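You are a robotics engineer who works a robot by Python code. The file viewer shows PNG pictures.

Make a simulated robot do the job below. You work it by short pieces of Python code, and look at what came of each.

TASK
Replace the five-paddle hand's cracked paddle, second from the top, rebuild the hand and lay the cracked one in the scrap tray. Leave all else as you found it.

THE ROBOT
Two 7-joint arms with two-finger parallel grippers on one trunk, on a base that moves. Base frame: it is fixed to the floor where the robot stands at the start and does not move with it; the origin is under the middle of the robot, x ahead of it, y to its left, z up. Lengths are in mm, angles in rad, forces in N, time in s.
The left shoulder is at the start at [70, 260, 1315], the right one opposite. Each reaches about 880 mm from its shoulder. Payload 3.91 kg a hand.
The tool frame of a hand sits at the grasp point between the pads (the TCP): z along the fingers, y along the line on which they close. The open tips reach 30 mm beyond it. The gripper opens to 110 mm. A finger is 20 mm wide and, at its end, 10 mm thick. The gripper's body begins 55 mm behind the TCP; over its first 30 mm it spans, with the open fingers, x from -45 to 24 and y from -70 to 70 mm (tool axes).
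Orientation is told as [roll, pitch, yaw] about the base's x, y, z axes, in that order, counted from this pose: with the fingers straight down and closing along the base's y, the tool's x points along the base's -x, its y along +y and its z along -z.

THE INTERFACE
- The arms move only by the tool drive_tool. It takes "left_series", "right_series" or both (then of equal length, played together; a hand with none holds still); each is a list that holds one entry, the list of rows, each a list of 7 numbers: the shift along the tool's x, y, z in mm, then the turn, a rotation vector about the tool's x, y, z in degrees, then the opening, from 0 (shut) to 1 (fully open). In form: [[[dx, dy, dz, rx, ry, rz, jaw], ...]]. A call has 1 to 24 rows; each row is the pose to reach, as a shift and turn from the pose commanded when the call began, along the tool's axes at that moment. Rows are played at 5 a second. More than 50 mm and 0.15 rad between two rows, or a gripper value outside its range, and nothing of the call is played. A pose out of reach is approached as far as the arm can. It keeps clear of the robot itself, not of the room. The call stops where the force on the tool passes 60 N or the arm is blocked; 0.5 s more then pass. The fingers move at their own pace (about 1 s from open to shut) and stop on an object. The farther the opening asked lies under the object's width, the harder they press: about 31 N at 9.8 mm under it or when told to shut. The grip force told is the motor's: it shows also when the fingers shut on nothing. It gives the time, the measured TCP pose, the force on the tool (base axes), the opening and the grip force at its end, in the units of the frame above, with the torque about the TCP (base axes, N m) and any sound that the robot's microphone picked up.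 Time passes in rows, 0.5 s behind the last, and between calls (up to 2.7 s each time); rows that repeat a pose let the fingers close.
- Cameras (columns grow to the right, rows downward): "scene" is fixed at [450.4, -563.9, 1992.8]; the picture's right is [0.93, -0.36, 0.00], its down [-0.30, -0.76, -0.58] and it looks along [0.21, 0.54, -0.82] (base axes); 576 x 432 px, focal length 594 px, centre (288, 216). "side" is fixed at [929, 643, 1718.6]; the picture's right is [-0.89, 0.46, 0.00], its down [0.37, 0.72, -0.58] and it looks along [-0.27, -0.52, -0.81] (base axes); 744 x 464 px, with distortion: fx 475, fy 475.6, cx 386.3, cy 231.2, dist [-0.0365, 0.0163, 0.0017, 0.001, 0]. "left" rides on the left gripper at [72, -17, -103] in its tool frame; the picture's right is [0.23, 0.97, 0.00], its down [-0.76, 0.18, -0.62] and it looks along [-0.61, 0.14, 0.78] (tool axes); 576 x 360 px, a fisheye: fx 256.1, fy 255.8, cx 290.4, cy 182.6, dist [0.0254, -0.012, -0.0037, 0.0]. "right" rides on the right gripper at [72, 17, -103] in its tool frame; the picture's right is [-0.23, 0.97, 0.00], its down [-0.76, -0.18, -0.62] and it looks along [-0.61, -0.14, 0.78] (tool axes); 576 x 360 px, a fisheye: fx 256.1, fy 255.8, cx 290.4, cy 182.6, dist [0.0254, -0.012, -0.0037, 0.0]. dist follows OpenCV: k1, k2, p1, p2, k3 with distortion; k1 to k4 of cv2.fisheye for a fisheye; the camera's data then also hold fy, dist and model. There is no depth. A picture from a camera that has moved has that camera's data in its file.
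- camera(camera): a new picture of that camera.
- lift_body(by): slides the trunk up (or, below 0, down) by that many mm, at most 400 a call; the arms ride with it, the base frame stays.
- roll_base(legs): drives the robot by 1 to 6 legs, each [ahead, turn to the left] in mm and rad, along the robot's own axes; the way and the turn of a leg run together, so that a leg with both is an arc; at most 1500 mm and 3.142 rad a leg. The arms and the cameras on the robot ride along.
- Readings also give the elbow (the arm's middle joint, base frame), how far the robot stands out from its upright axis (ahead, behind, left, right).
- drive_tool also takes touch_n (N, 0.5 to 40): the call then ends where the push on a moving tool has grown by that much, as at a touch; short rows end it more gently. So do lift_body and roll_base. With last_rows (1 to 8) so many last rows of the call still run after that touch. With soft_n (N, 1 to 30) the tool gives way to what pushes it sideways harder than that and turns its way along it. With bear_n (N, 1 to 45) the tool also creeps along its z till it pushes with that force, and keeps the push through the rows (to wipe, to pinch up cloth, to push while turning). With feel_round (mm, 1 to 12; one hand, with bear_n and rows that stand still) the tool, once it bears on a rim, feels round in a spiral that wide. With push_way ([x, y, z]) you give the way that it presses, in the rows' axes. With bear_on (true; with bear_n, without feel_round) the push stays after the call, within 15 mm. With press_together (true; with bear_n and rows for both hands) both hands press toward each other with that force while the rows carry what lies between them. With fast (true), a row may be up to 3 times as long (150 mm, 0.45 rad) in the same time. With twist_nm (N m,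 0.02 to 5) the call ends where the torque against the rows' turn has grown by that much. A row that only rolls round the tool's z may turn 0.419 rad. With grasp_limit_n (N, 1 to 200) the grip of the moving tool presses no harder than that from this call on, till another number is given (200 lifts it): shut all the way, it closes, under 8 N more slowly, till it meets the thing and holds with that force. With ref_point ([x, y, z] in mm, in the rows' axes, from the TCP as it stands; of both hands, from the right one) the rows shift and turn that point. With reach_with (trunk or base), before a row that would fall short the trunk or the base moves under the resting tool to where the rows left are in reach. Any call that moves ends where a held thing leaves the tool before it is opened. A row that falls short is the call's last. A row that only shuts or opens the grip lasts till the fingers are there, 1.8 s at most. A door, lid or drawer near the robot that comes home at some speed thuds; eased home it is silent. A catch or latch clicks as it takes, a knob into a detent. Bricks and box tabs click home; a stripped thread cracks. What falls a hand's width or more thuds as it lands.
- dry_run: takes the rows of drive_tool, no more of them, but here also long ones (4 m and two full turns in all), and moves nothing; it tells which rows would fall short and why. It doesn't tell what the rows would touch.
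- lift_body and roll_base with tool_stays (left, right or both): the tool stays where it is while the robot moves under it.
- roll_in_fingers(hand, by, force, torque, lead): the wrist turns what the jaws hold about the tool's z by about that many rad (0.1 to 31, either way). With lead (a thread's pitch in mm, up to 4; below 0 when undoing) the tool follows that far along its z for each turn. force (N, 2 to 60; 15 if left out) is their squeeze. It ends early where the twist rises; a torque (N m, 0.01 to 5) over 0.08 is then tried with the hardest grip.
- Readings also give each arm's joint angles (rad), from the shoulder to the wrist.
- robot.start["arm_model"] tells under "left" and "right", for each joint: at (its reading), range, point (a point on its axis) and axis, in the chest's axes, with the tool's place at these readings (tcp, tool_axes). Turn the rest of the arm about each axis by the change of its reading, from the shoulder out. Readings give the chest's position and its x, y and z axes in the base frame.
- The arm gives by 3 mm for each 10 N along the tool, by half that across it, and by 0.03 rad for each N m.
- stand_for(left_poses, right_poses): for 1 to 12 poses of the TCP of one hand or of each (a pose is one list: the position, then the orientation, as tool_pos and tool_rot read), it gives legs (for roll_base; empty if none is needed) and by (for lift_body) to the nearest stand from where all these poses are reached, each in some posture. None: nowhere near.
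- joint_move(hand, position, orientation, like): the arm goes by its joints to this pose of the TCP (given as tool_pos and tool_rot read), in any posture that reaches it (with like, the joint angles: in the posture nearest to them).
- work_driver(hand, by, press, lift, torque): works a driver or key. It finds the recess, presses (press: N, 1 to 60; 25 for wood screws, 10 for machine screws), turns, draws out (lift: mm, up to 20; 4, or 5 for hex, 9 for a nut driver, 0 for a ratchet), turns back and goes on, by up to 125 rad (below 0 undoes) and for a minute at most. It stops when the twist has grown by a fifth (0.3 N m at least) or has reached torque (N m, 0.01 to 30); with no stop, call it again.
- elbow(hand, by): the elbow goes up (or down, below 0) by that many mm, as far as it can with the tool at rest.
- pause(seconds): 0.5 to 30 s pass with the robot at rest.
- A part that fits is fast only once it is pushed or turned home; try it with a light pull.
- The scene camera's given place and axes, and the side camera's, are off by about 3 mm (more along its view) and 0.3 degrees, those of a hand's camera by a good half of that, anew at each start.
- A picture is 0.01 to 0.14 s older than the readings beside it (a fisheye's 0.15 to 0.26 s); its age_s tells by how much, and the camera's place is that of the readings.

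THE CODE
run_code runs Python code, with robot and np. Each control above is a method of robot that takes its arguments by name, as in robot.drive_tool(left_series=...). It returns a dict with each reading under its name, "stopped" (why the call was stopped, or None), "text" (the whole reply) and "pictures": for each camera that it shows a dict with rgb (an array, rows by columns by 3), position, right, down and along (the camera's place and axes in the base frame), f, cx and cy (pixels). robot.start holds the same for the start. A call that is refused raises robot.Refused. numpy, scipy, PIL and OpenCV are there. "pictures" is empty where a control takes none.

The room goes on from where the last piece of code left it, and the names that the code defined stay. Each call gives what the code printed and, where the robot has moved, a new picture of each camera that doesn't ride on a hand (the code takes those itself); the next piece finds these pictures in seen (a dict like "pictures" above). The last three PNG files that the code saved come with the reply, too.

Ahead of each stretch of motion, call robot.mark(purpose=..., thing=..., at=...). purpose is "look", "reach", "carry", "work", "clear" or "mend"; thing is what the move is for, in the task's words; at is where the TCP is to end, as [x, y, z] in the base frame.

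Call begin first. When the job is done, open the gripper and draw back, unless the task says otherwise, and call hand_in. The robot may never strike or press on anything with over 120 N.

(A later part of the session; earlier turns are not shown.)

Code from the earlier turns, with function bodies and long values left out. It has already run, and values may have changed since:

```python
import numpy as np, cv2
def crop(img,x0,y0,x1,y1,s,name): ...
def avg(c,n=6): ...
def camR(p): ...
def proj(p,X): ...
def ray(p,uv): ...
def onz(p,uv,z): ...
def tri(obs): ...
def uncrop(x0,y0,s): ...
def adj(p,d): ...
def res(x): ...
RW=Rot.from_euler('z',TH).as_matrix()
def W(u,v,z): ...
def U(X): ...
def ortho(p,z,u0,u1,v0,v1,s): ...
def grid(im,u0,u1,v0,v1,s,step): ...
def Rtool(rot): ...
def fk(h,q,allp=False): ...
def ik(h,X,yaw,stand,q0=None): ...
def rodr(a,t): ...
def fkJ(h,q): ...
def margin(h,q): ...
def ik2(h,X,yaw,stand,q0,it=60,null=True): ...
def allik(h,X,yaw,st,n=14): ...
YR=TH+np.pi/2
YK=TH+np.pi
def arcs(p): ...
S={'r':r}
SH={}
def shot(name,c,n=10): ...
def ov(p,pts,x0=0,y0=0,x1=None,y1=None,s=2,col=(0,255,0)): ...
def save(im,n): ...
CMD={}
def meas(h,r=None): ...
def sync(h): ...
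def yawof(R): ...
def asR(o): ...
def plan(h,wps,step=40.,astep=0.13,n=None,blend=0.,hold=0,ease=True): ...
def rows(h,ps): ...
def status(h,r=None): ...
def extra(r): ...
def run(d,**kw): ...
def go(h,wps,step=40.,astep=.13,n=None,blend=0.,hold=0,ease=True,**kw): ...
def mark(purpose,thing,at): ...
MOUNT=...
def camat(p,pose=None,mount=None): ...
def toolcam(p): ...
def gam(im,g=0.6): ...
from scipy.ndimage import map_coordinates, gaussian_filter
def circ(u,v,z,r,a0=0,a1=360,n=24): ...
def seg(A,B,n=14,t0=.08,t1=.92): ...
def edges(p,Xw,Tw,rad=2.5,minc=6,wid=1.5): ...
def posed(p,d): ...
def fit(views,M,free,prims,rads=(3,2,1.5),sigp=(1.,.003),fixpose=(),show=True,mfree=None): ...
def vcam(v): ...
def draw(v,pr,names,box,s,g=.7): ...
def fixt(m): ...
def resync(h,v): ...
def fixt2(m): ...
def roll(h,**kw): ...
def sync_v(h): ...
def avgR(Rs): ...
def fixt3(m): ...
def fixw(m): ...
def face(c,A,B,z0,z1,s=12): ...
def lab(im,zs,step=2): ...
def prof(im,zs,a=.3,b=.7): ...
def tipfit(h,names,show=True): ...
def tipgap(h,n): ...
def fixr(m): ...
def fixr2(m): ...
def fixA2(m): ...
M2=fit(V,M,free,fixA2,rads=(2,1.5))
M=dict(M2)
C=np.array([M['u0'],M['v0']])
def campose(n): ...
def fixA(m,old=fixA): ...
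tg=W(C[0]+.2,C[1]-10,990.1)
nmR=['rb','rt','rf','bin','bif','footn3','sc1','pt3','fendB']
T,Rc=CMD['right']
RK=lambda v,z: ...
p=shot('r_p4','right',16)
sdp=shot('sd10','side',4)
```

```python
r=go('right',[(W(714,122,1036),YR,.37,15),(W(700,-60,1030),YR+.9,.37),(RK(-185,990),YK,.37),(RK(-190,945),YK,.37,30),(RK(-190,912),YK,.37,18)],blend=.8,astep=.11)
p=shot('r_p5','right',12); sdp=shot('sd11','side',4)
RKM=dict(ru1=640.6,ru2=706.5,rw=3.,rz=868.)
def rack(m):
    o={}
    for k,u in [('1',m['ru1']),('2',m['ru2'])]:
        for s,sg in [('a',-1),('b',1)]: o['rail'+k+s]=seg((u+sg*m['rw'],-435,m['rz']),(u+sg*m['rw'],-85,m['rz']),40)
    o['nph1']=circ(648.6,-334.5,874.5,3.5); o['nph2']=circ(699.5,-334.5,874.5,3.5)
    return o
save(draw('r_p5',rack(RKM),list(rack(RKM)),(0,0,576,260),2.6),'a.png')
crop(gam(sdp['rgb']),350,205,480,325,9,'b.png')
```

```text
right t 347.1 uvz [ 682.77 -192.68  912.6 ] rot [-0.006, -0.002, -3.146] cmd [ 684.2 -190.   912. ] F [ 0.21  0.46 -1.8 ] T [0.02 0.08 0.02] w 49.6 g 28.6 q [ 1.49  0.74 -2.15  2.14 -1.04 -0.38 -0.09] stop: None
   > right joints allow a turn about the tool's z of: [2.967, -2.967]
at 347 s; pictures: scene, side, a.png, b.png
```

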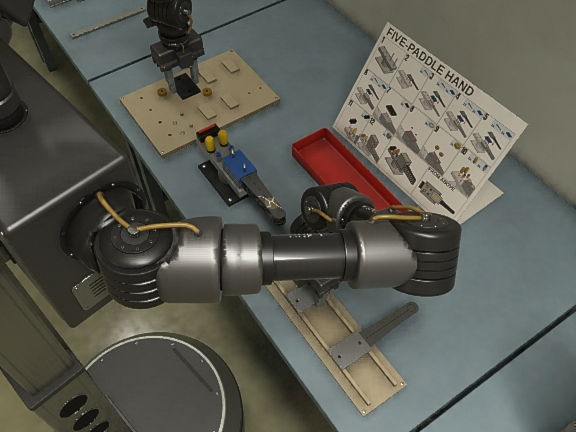

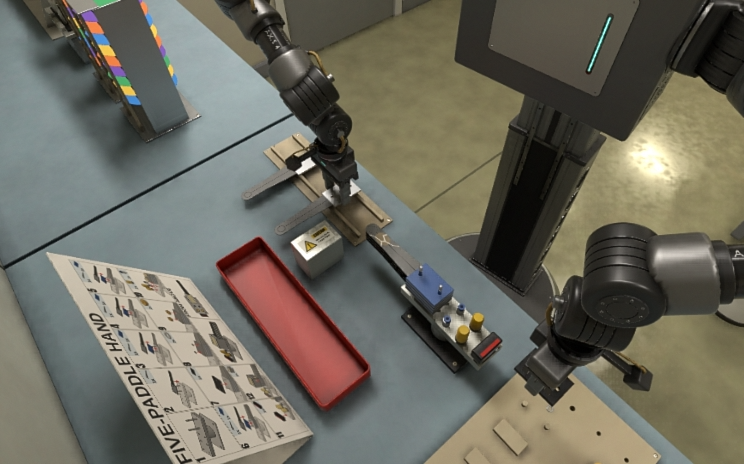

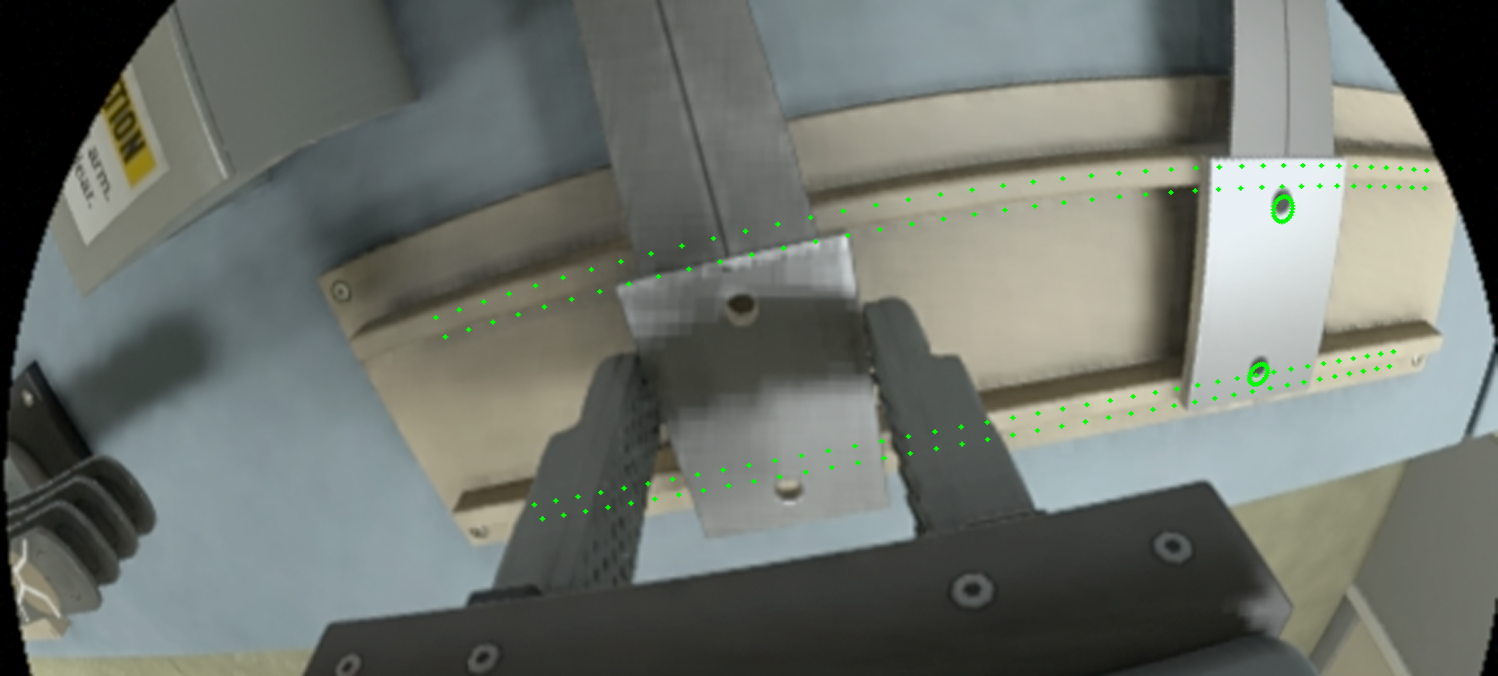

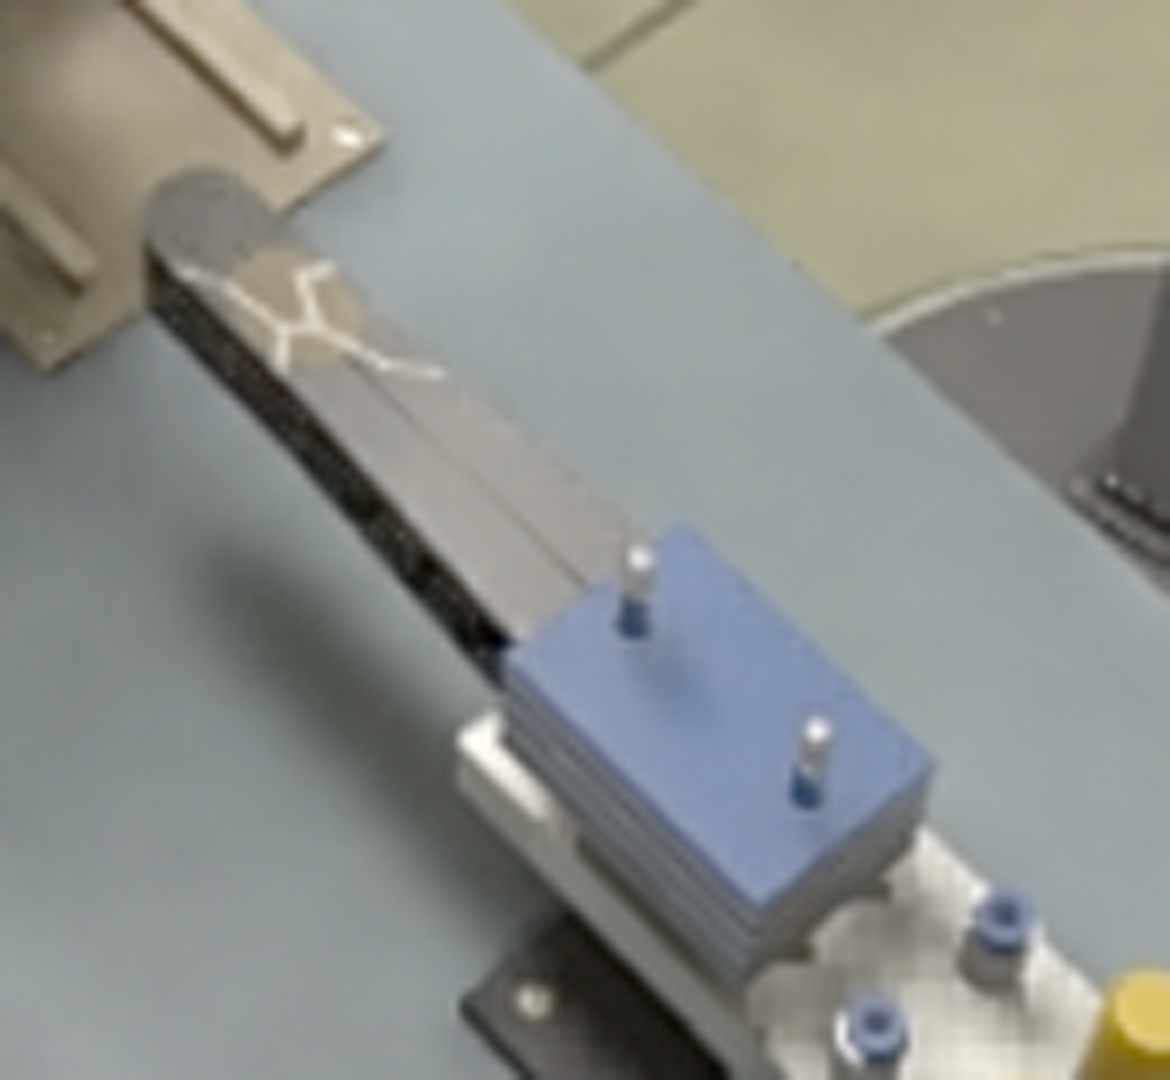

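```python
T,R=meas('right'); CMD['right']=(T,avgR([R,asR(YK)]))
r=go('right',[(W(684,-191,905),YK,.37,3),(W(684,-191,893),YK,.37,2.2)],ease=False,touch_n=2.5)
p=shot('r_p6','right',12)
save(ov(p,[],0,0,576,260,2.2),'a.png')
if r['stopped'] and 'force' in r['stopped'] and 896<r['right_tool_pos'][2]<904:
    T,R=meas('right'); TP_rest=T.copy(); CMD['right']=(T,R)
    mark('clear','top paddle',T+[0,0,20])
    r=run({'right':[(T,R,.51),(T+[0,0,2],R,.51),(T+[0,0,20],R,.51)]})
    p=shot('r_p7','right',12)
    save(ov(p,[],0,0,576,260,2.2),'b.png')
```

```text
right t 349.1 uvz [ 685.39 -189.39  899.5 ] rot [-0.001, 0.001, -3.138] cmd [ 684. -191.  893.] F [ 0.51 -0.02 -2.1 ] T [0.03 0.07 0.  ] w 49.6 g 28.9 q [ 1.46  0.72 -2.15  2.1  -1.03 -0.39 -0.11] stop: stopped in row 7 (right hand): the force on the tool changed by as much as was asked; the commanded pose now lies on the row's line, as far along as the tool got
   > right joints allow a turn about the tool's z of: [3.142, -2.967]
   > stopped in row 7 (right hand): the force on the tool changed by as much as was asked; the commanded pose now lies on the row's line, as far along as the tool got
right t 350.6 uvz [ 684.24 -189.02  919.3 ] rot [-0.001, 0.001, -3.138] cmd [ 685.39 -189.39  919.5 ] F [0.05 0.19 0.6 ] T [0.01 0.07 0.  ] w 56.2 g 0.1 q [ 1.5   0.73 -2.13  2.15 -1.07 -0.37 -0.07] stop: None
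   > right joints allow a turn about the tool's z of: [2.967, -2.967]
at 351 s; pictures: scene, side, a.png, b.png
```

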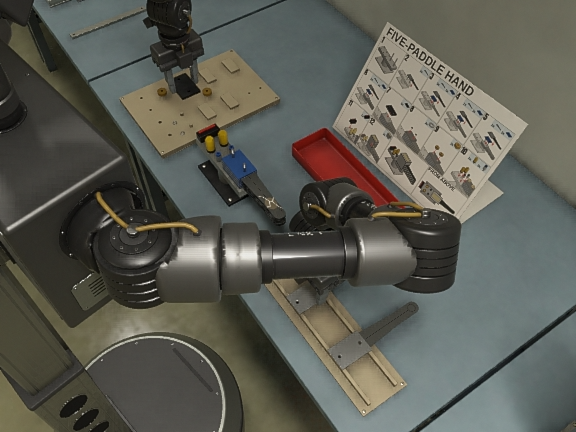

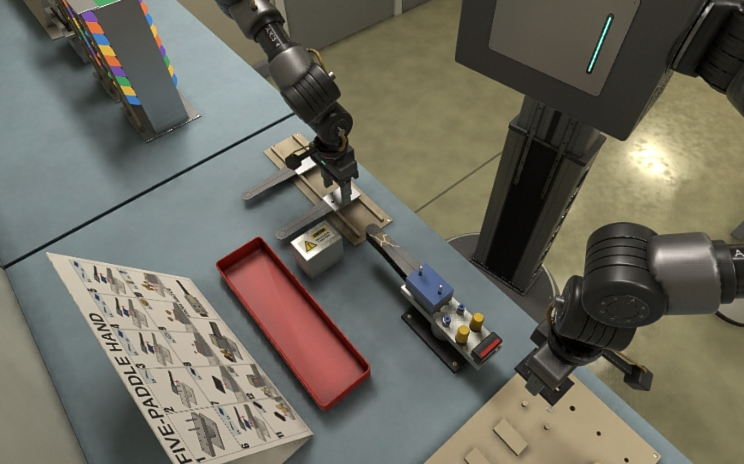

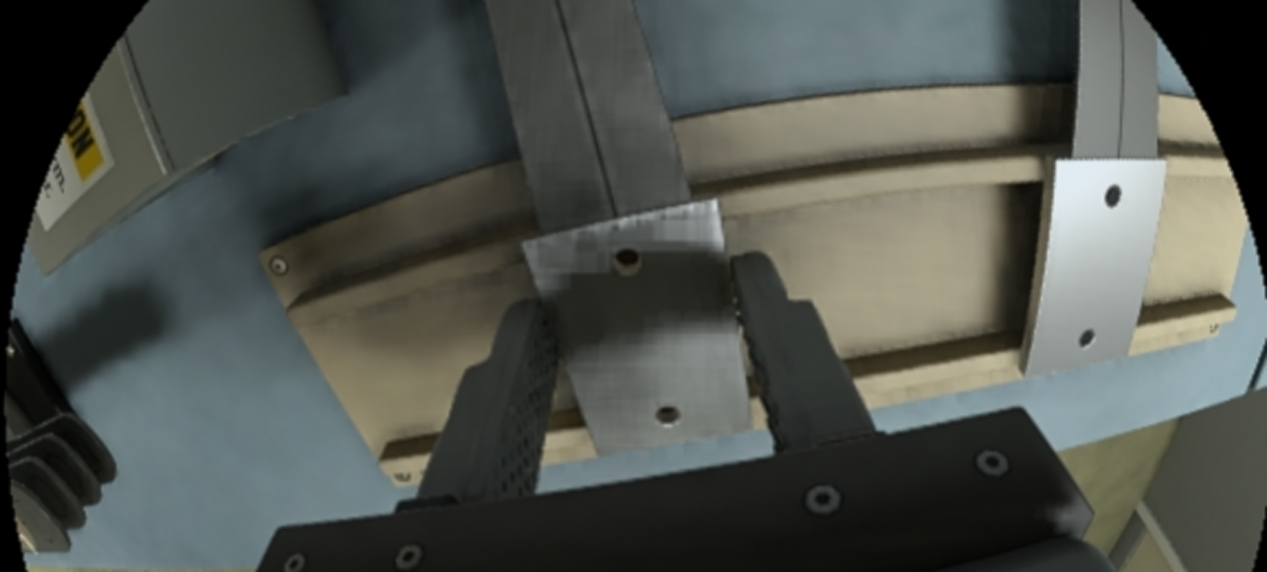

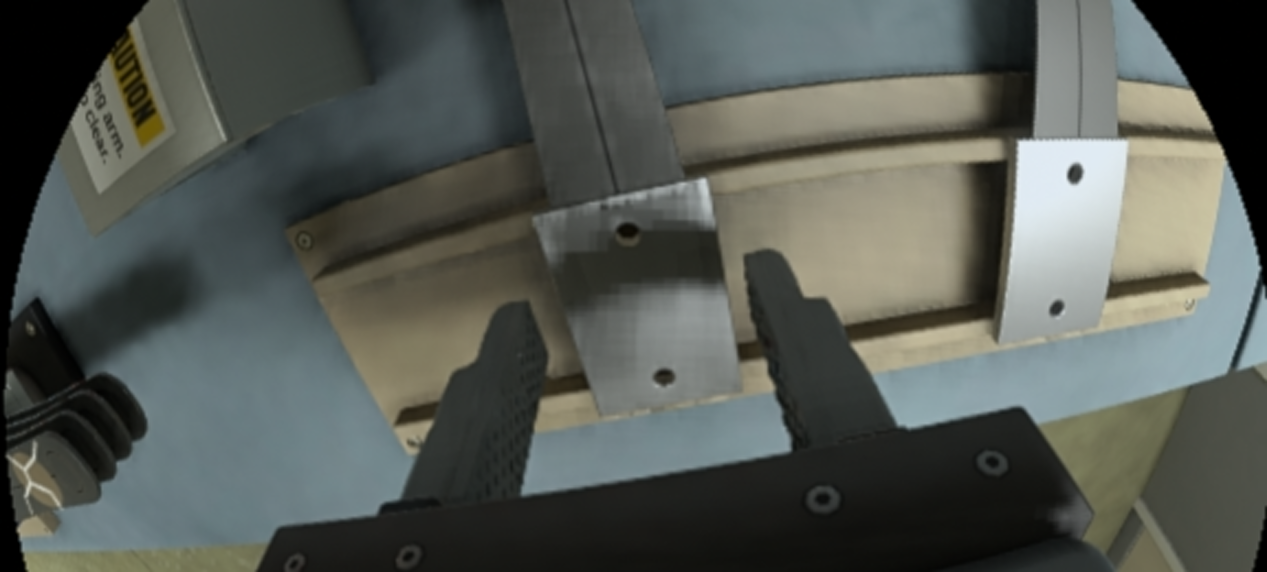

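```python
mark('reach','spacer',W(*C,985))
r=go('right',[(W(686,-185,975),YK,.52),(W(700,-50,1035),YR+.9,.52),(W(C[0],125,1036),YR,.52),(W(*C,1020),YR,.52,20),(W(*C,996),YR,.52,12)],blend=.8)
p=shot('r_s1','right',16); shot('l_c6','left',10)
M.update(pz5=957.8,ru=0,rv=0,rp=0,ra=24.7)
nmS=['rb','rt','rfL','rnL','bin','bif','footn3','sc1','pt3','fendB']
m=fit({'r_s1':nmS},M,dict(ru=.5,rv=.5,rp=.01),fixA,rads=(4,3,1.5),sigp=(1.5,.004)); print(campose('r_s1'))
save(draw('r_s1',fixA(m),nmS+['sB','sF','sc2'],(190,0,390,220),6),'a.png')
save(np.hstack([cv2.resize(gam(SH[n]['rgb'][60:210,220:360]),None,fx=4,fy=4,interpolation=cv2.INTER_CUBIC) for n in ['l_c4','l_c6']]),'b.png')
```

```text
right t 354.6 uvz [714.95 140.23 995.2 ] rot [0.0, -0.001, 1.571] cmd [714.67 139.61 996.  ] F [-0.68  0.16  0.  ] T [ 0.05 -0.01  0.  ] w 56.2 g 0.0 q [ 1.64 -0.12 -1.94  1.56 -1.19  0.07  1.84] stop: None
   > right joints allow a turn about the tool's z of: [1.222, -5.061]
r_s1 tool [714.71 141.24 992.6 ] rot [0.0132, -0.0021, 1.5723] d [-0.24  1.01 -2.6 ] rb:0/0.00 rt:14/0.44 rfL:14/0.06 rnL:14/0.16 bin:15/0.59 bif:17/0.62 footn3:14/0.22 sc1:16/0.56 pt3:6/0.16 fendB:6/0.08
{'ru': -1.742, 'rv': -0.833, 'rp': 0.001}
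[714.67 139.61 995.67]
at 355 s; pictures: scene, side, a.png, b.png
```

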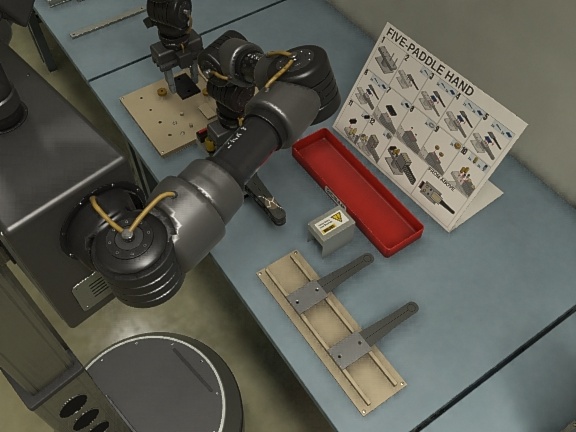

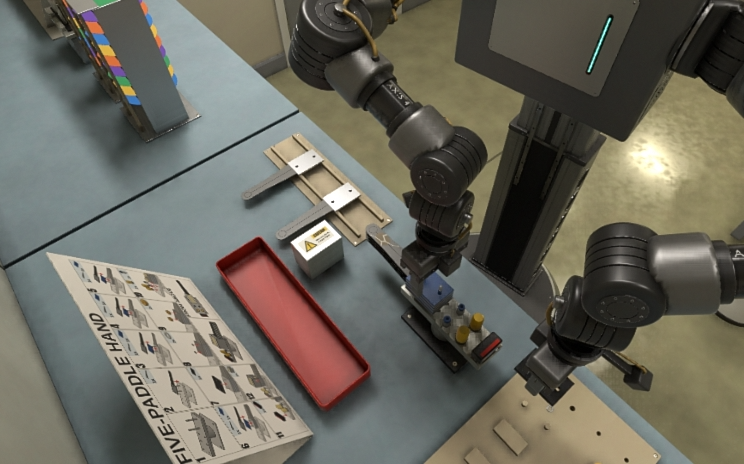

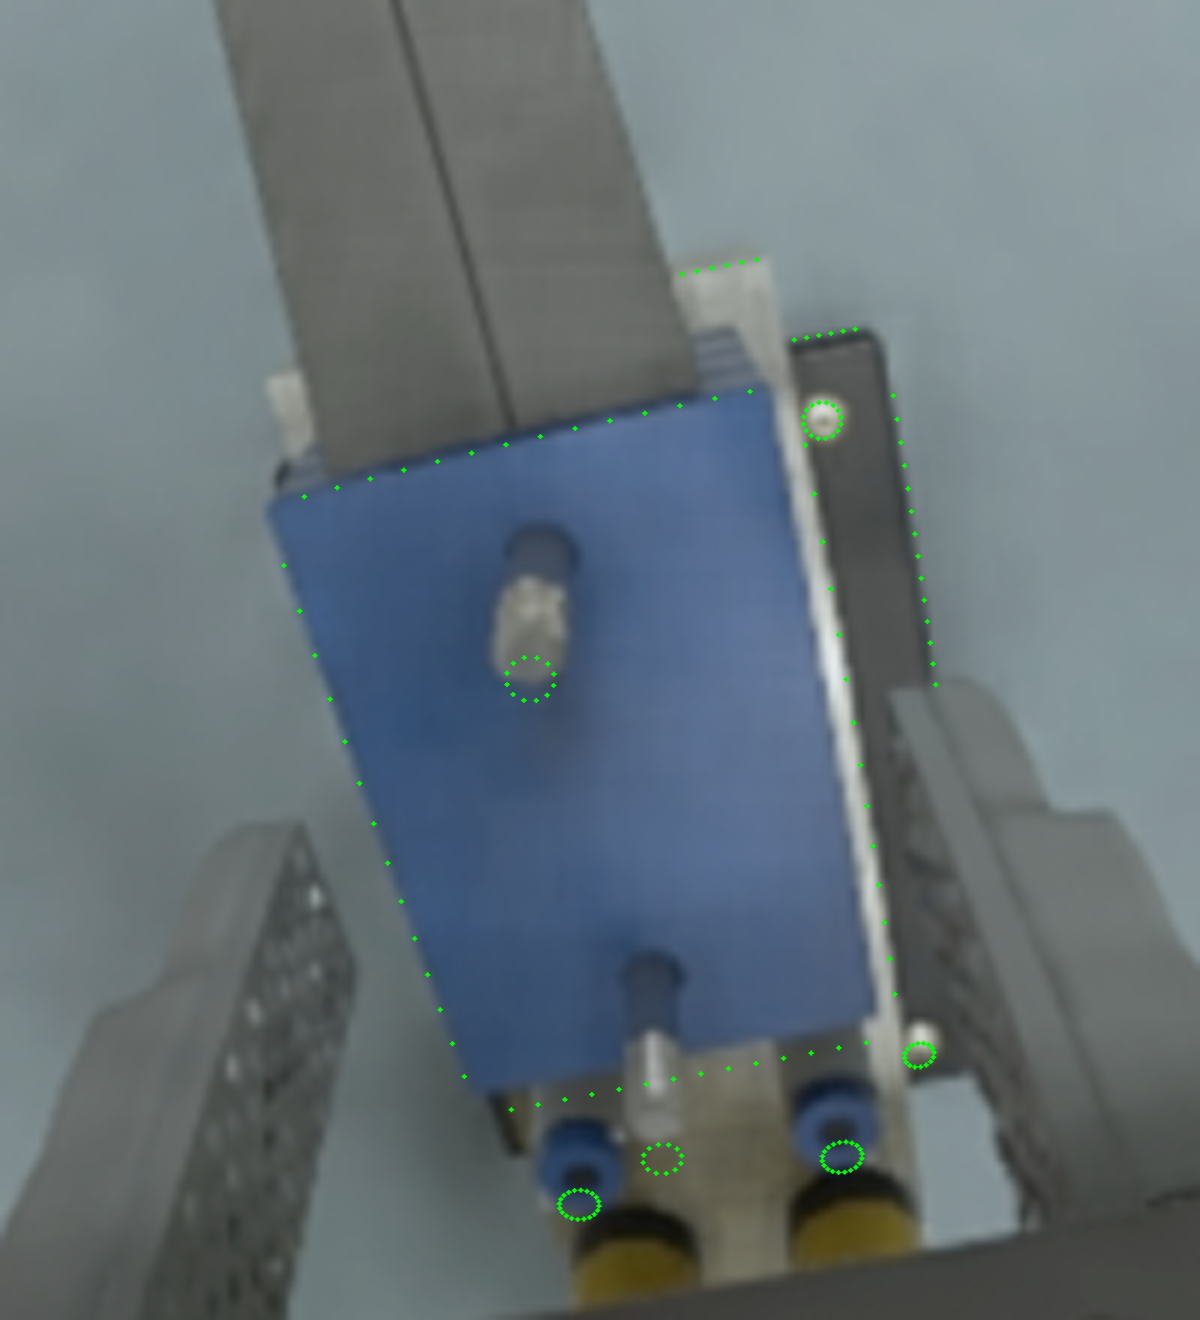

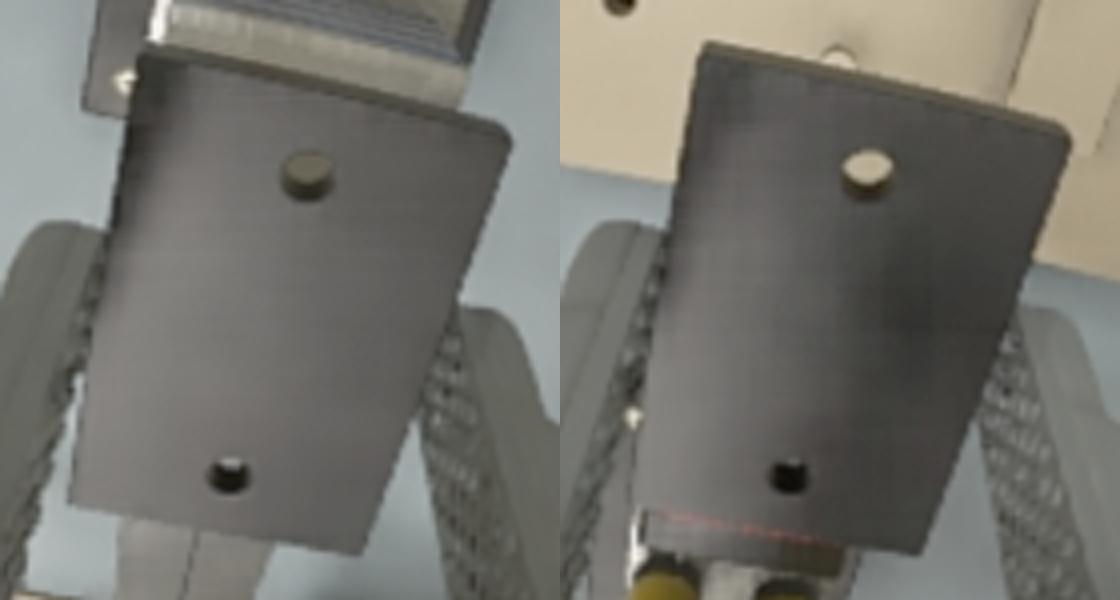

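```python
def coarse(v,pr,names,R=4,st=.8):
    p=SH[v]; c=camat(p); X=np.vstack([pr[n][0] for n in names])@RW.T; Tt=np.vstack([pr[n][1] for n in names])@RW.T
    im=p['rgb'].astype(float); gx=np.stack([gaussian_filter(im[...,k],.8,order=(0,1)) for k in range(3)],-1); gy=np.stack([gaussian_filter(im[...,k],.8,order=(1,0)) for k in range(3)],-1)
    a=proj(c,X); t=proj(c,X+.1*Tt)-a; t/=np.linalg.norm(t,axis=1)[:,None]; best=(-1,None); g=np.arange(-R,R+.01,st)
    gx=gx.astype(np.float32); gy=gy.astype(np.float32)
    for du in g:
        for dv in g:
            for dz in g:
                d=np.array([du,dv,dz]); a=proj(c,X-RW@d).astype(np.float32)
                s=np.linalg.norm(cv2.remap(gx,a[:,:1],a[:,1:],cv2.INTER_LINEAR)[:,0]*t[:,1:]-cv2.remap(gy,a[:,:1],a[:,1:],cv2.INTER_LINEAR)[:,0]*t[:,:1],axis=1)
                s=np.sqrt(s).mean()
                if s>best[0]: best=(s,d)
    p['d']=np.r_[best[1],0,0,0]; return best
def loc(v,names,prims,free={},m=None,sigp=(1.5,.003)):
    m=M if m is None else m
    coarse(v,prims(m),names); return fit({v:names},m,free,prims,rads=(2,1.5),sigp=sigp)
nmS=['rb','rt','rfL','rnL','bin','bif','footn3','sc1','sc2','pt3','fendB','sF']
m=loc('r_s1',nmS,fixA,dict(ru=.5,rv=.5,rp=.01))
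save(draw('r_s1',fixA(m),nmS+['sB','sF','sc2'],(190,0,390,220),6),'a.png')
```

```text
r_s1 tool [714.26 140.39 998.61] rot [0.0045, -0.0011, 1.5717] d [-0.69  0.16  3.41] rb:12/0.15 rt:14/0.43 rfL:14/0.15 rnL:14/0.16 bin:20/0.30 bif:20/0.29 footn3:14/0.19 sc1:15/0.45 sc2:14/0.58 pt3:6/0.14 fendB:6/0.28 sF:7/0.47
{'ru': -0.201, 'rv': -0.274, 'rp': 0.001}
at 355 s; pictures: a.png
```

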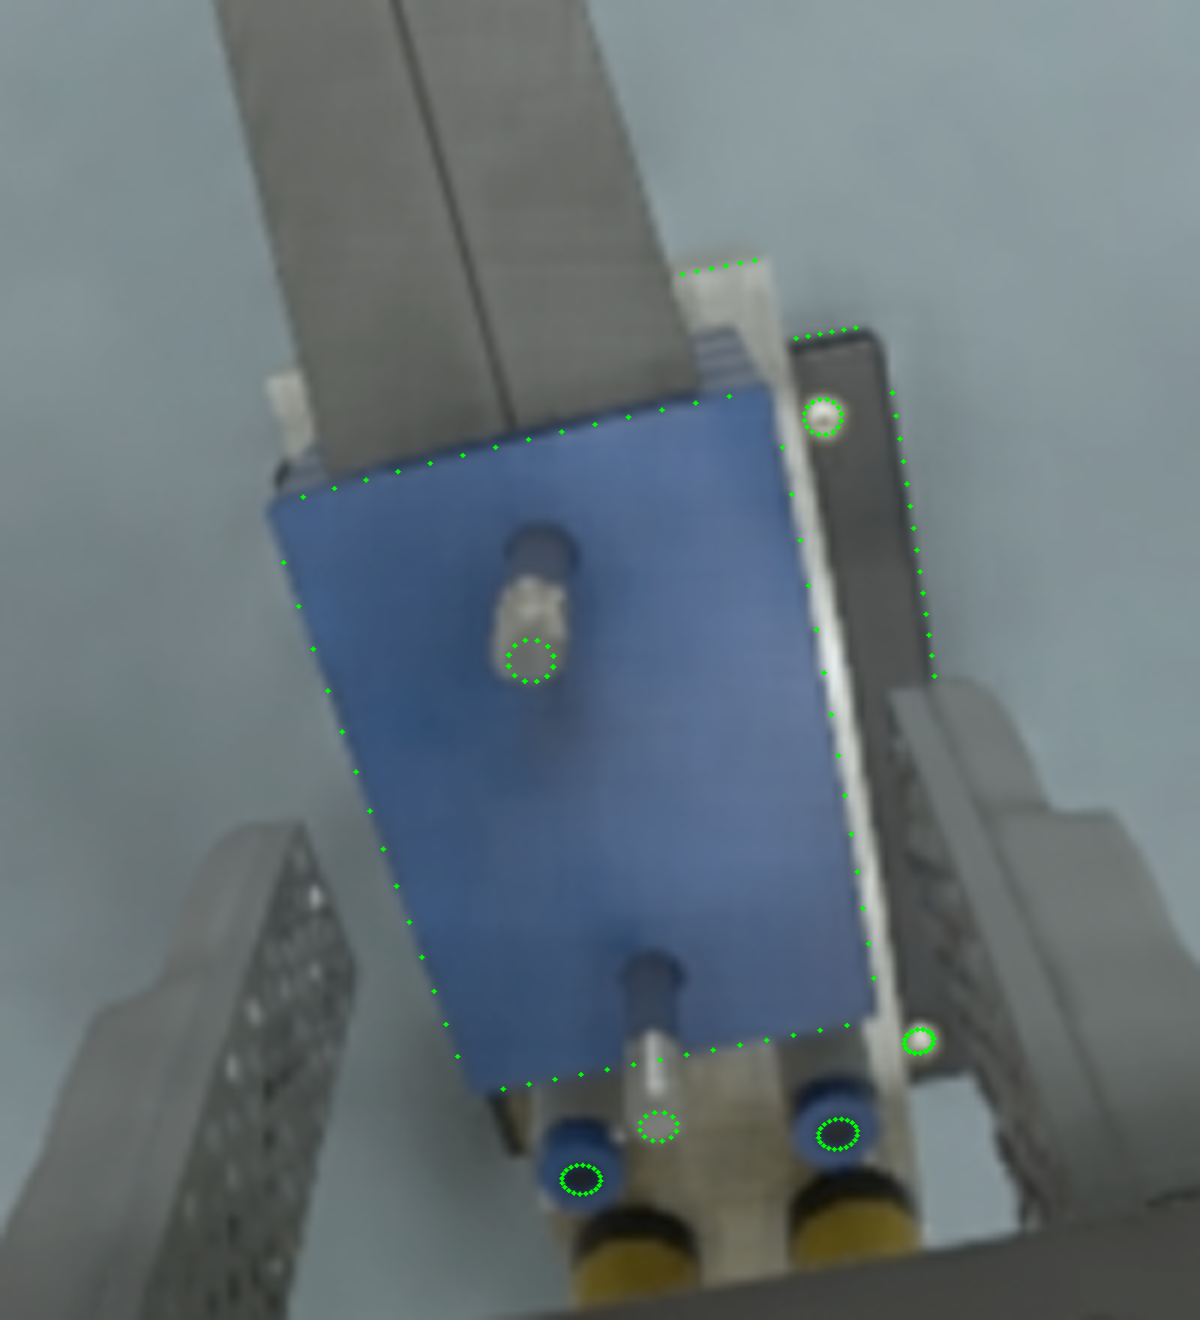

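```python
def settle(h):
    r=robot.pause(seconds=.5); S['r']=r; status(h); return r
settle('right'); p=shot('r_s2','right',16); print(p['age_s'])
m=loc('r_s2',nmS,fixA,dict(ru=.5,rv=.5,rp=.01)); print(campose('r_s2'))
```

```text
right t 355.1 uvz [714.85 140.25 995.5 ] rot [0.0, -0.003, 1.571] cmd [714.67 139.61 996.  ] F [ 0.57 -0.65  0.5 ] T [-0.   -0.01  0.01] w 56.2 g 0.1 q [ 1.64 -0.12 -1.94  1.56 -1.19  0.07  1.85] stop: None
0.176
r_s2 tool [714.43 140.25 995.94] rot [0.0034, -0.0021, 1.5711] d [-0.42 -0.    0.44] rb:12/0.12 rt:14/0.45 rfL:14/0.10 rnL:14/0.14 bin:20/0.30 bif:20/0.35 footn3:14/0.16 sc1:15/0.59 sc2:13/0.67 pt3:6/0.13 fendB:6/0.24 sF:10/0.90
{'ru': -0.283, 'rv': -0.272, 'rp': -0.0}
[714.45 139.76 996.02]
at 355 s; pictures: scene, side
```

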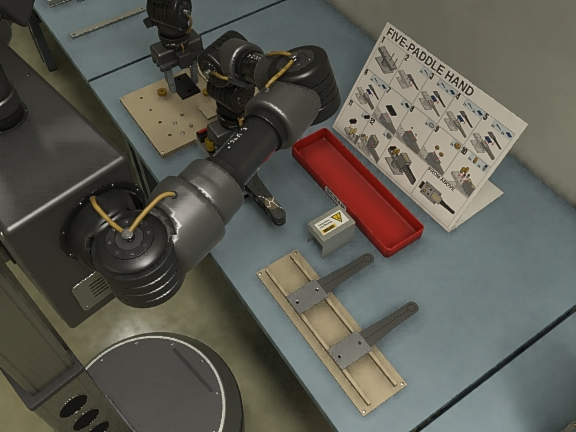

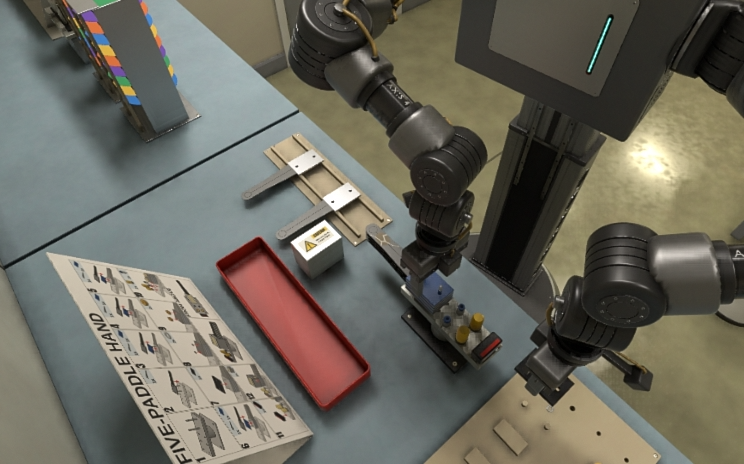

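```python
resync('right','r_s2'); T,Rc=CMD['right']; tg=W(C[0]-.1,C[1],985.4)
ps=[(T+(tg-T)*f,Rc,.49) for f in [.3,.65,.88,.98,1,1]]
r=run({'right':ps})
p=shot('r_s3','right',16)
nmS2=['rb','rt','rfL','rn','bin','bif','footn3','sc1','sc2','pt3','fendB']
m=loc('r_s3',nmS2,fixA,dict(ru=.5,rv=.5,rp=.01)); print(campose('r_s3'))
save(draw('r_s3',fixA(m),nmS2+['sB','sF'],(190,0,390,220),6),'a.png')
```

```text
right t 356.4 uvz [714.35 139.85 985.4 ] rot [0.0, -0.003, 1.571] cmd [714.57 139.61 985.4 ] F [ 0.57  0.69 -0.1 ] T [0.   0.01 0.03] w 53.6 g 0.1 q [ 1.61 -0.12 -1.96  1.54 -1.18  0.05  1.83] stop: None
   > right joints allow a turn about the tool's z of: [1.222, -5.061]
r_s3 tool [714.35 139.85 985.4 ] rot [0.0, -0.003, 1.5715] d [ 0. -0. -0.] rb:14/0.36 rt:13/0.41 rfL:14/0.32 rn:6/0.66 bin:20/0.28 bif:20/0.32 footn3:13/0.44 sc1:15/0.62 sc2:16/0.76 pt3:5/0.34 fendB:6/0.44
{'ru': -0.0, 'rv': -0.0, 'rp': -0.0}
[714.33 139.69 985.02]
at 356 s; pictures: scene, side, a.png
```

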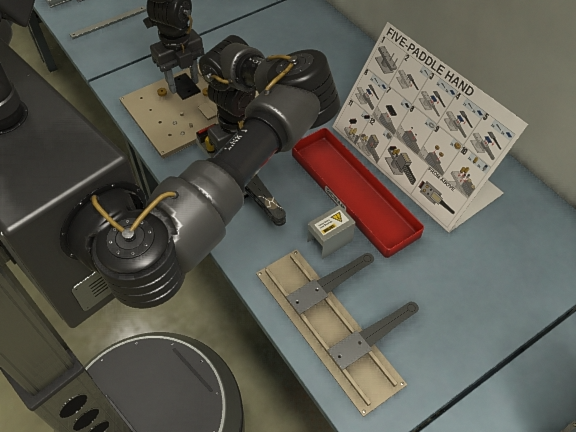

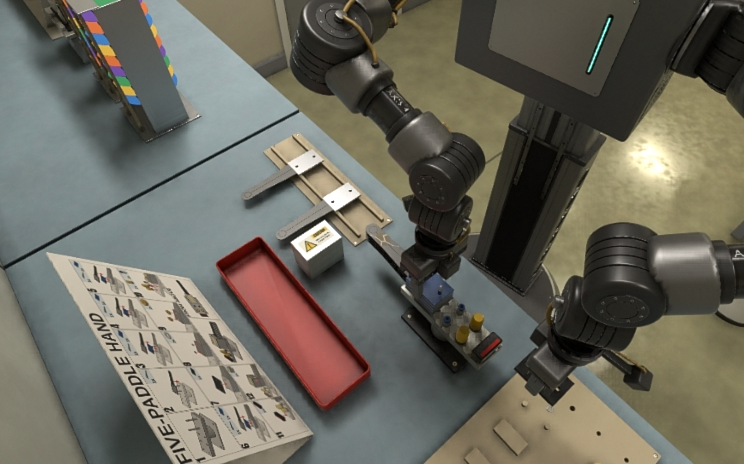

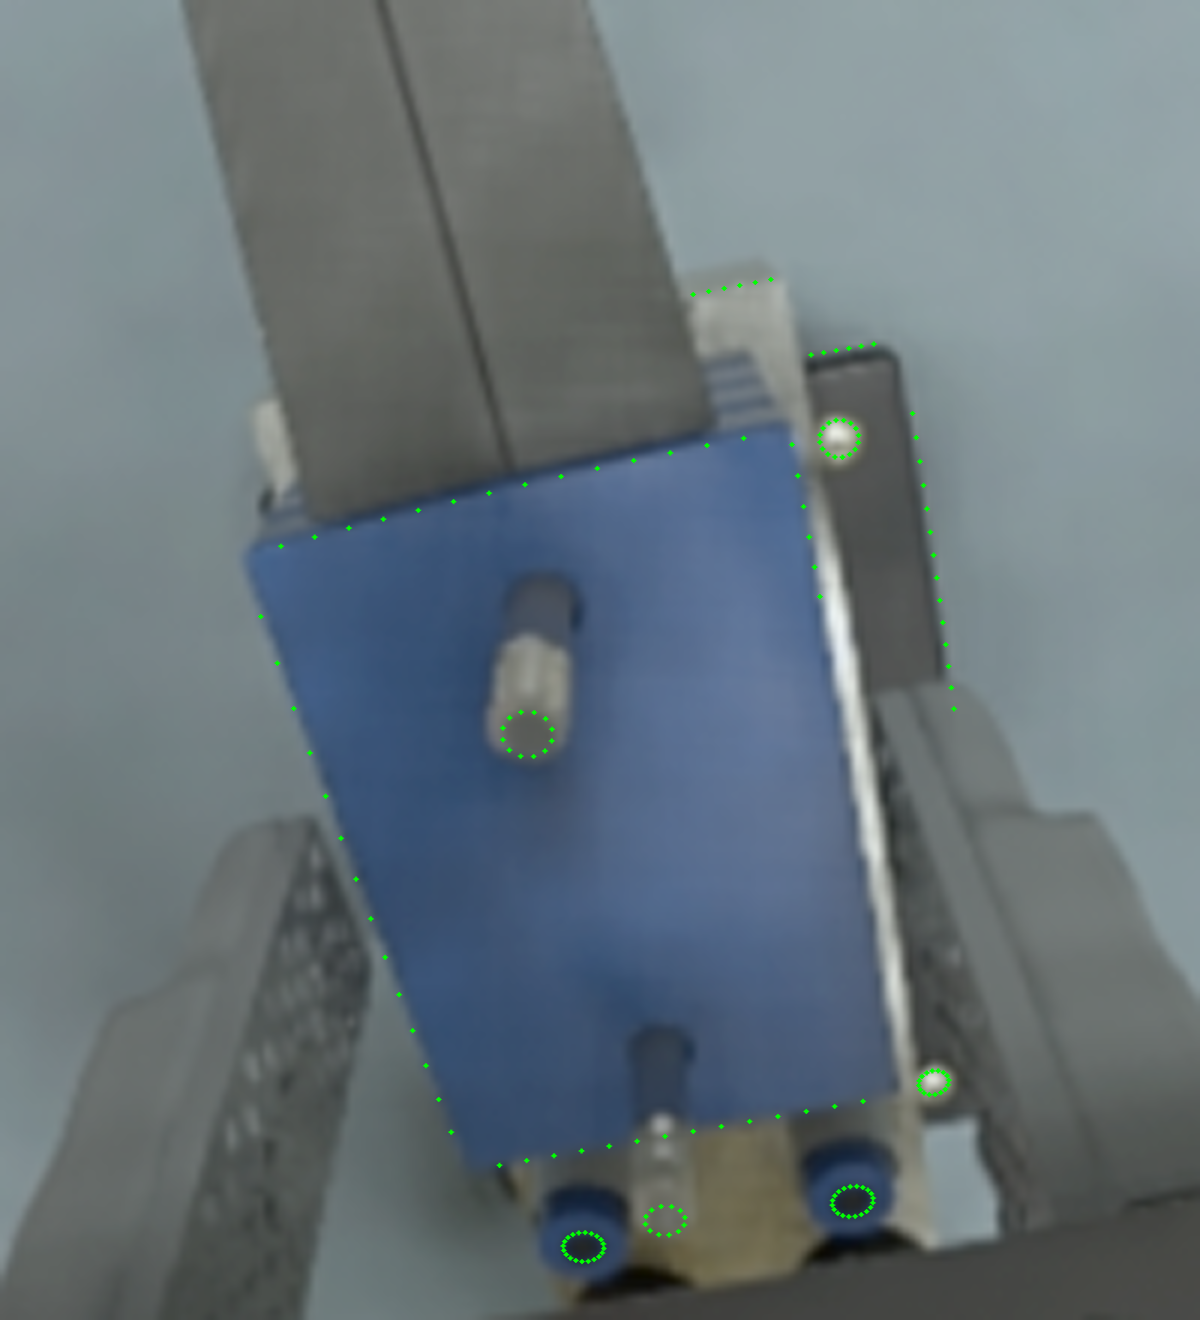

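```python
def loc(v,names,prims,free={},m=None,sigp=(1.5,.003)):
    m=M if m is None else m
    coarse(v,prims(m),names); SH[v]['d']=np.round(SH[v]['d'],3)+0.; return fit({v:names},m,free,prims,rads=(2,1.5,1.5),sigp=sigp)
m=loc('r_s3',nmS2,fixA,dict(ru=.5,rv=.5,rp=.01))
z=U(SH['r_s3']['pose'][0])[2]
if 984.8<z<986.1:
    resync('right','r_s3'); T,Rc=CMD['right']
    r=run({'right':[(T,Rc,.405)]*2})
    p=shot('r_s4','right',12)
    mark('carry','spacer',W(674,-118,899))
    r=run({'right':[(T+[0,0,z],Rc,.405) for z in [.7,2,4,7,11,15,19,23,27,31,33.5]]},touch_n=8)
    p=shot('r_s5','right',16); sdp=shot('sd12','side',4)
    save(draw('r_s5',fixA(M),['footn3','sc1','pt3','fendB','sB','sF','sc2','pn3'],(190,0,390,220),6),'a.png')
    crop(gam(sdp['rgb']),385,245,465,325,13,'b.png')
```

```text
r_s3 tool [714.37 139.73 985.46] rot [0.0031, -0.0016, 1.5704] d [ 0.02 -0.13  0.06] rb:13/0.28 rt:13/0.10 rfL:14/0.10 rn:6/0.29 bin:20/0.30 bif:20/0.28 footn3:13/0.10 sc1:14/0.44 sc2:13/0.68 pt3:5/0.27 fendB:6/0.20
{'ru': -0.291, 'rv': -0.323, 'rp': -0.002}
right t 357.2 uvz [714.51 140.12 985.2 ] rot [0.002, -0.003, 1.571] cmd [714.37 139.73 985.46] F [ 0.35  0.64 -0.1 ] T [ 0.01 -0.02 -0.02] w 49.4 g 14.9 q [ 1.61 -0.12 -1.96  1.54 -1.18  0.05  1.83] stop: None
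   > left_mean force: [0.45, 0.39, -0.71]
   > right_mean force: [-0.15, -0.03, 0.5]
   > right joints allow a turn about the tool's z of: [1.222, -5.061]
right t 359.8 uvz [ 715.94  139.17 1018.4 ] rot [0.0, -0.001, 1.571] cmd [ 714.37  139.73 1018.96] F [ 0.05 -0.22  0.2 ] T [-0.01 -0.01 -0.01] w 49.4 g 14.2 q [ 1.67 -0.11 -1.91  1.58 -1.22  0.09  1.86] stop: None
   > right joints allow a turn about the tool's z of: [1.222, -4.363]
at 360 s; pictures: scene, side, a.png, b.png
```

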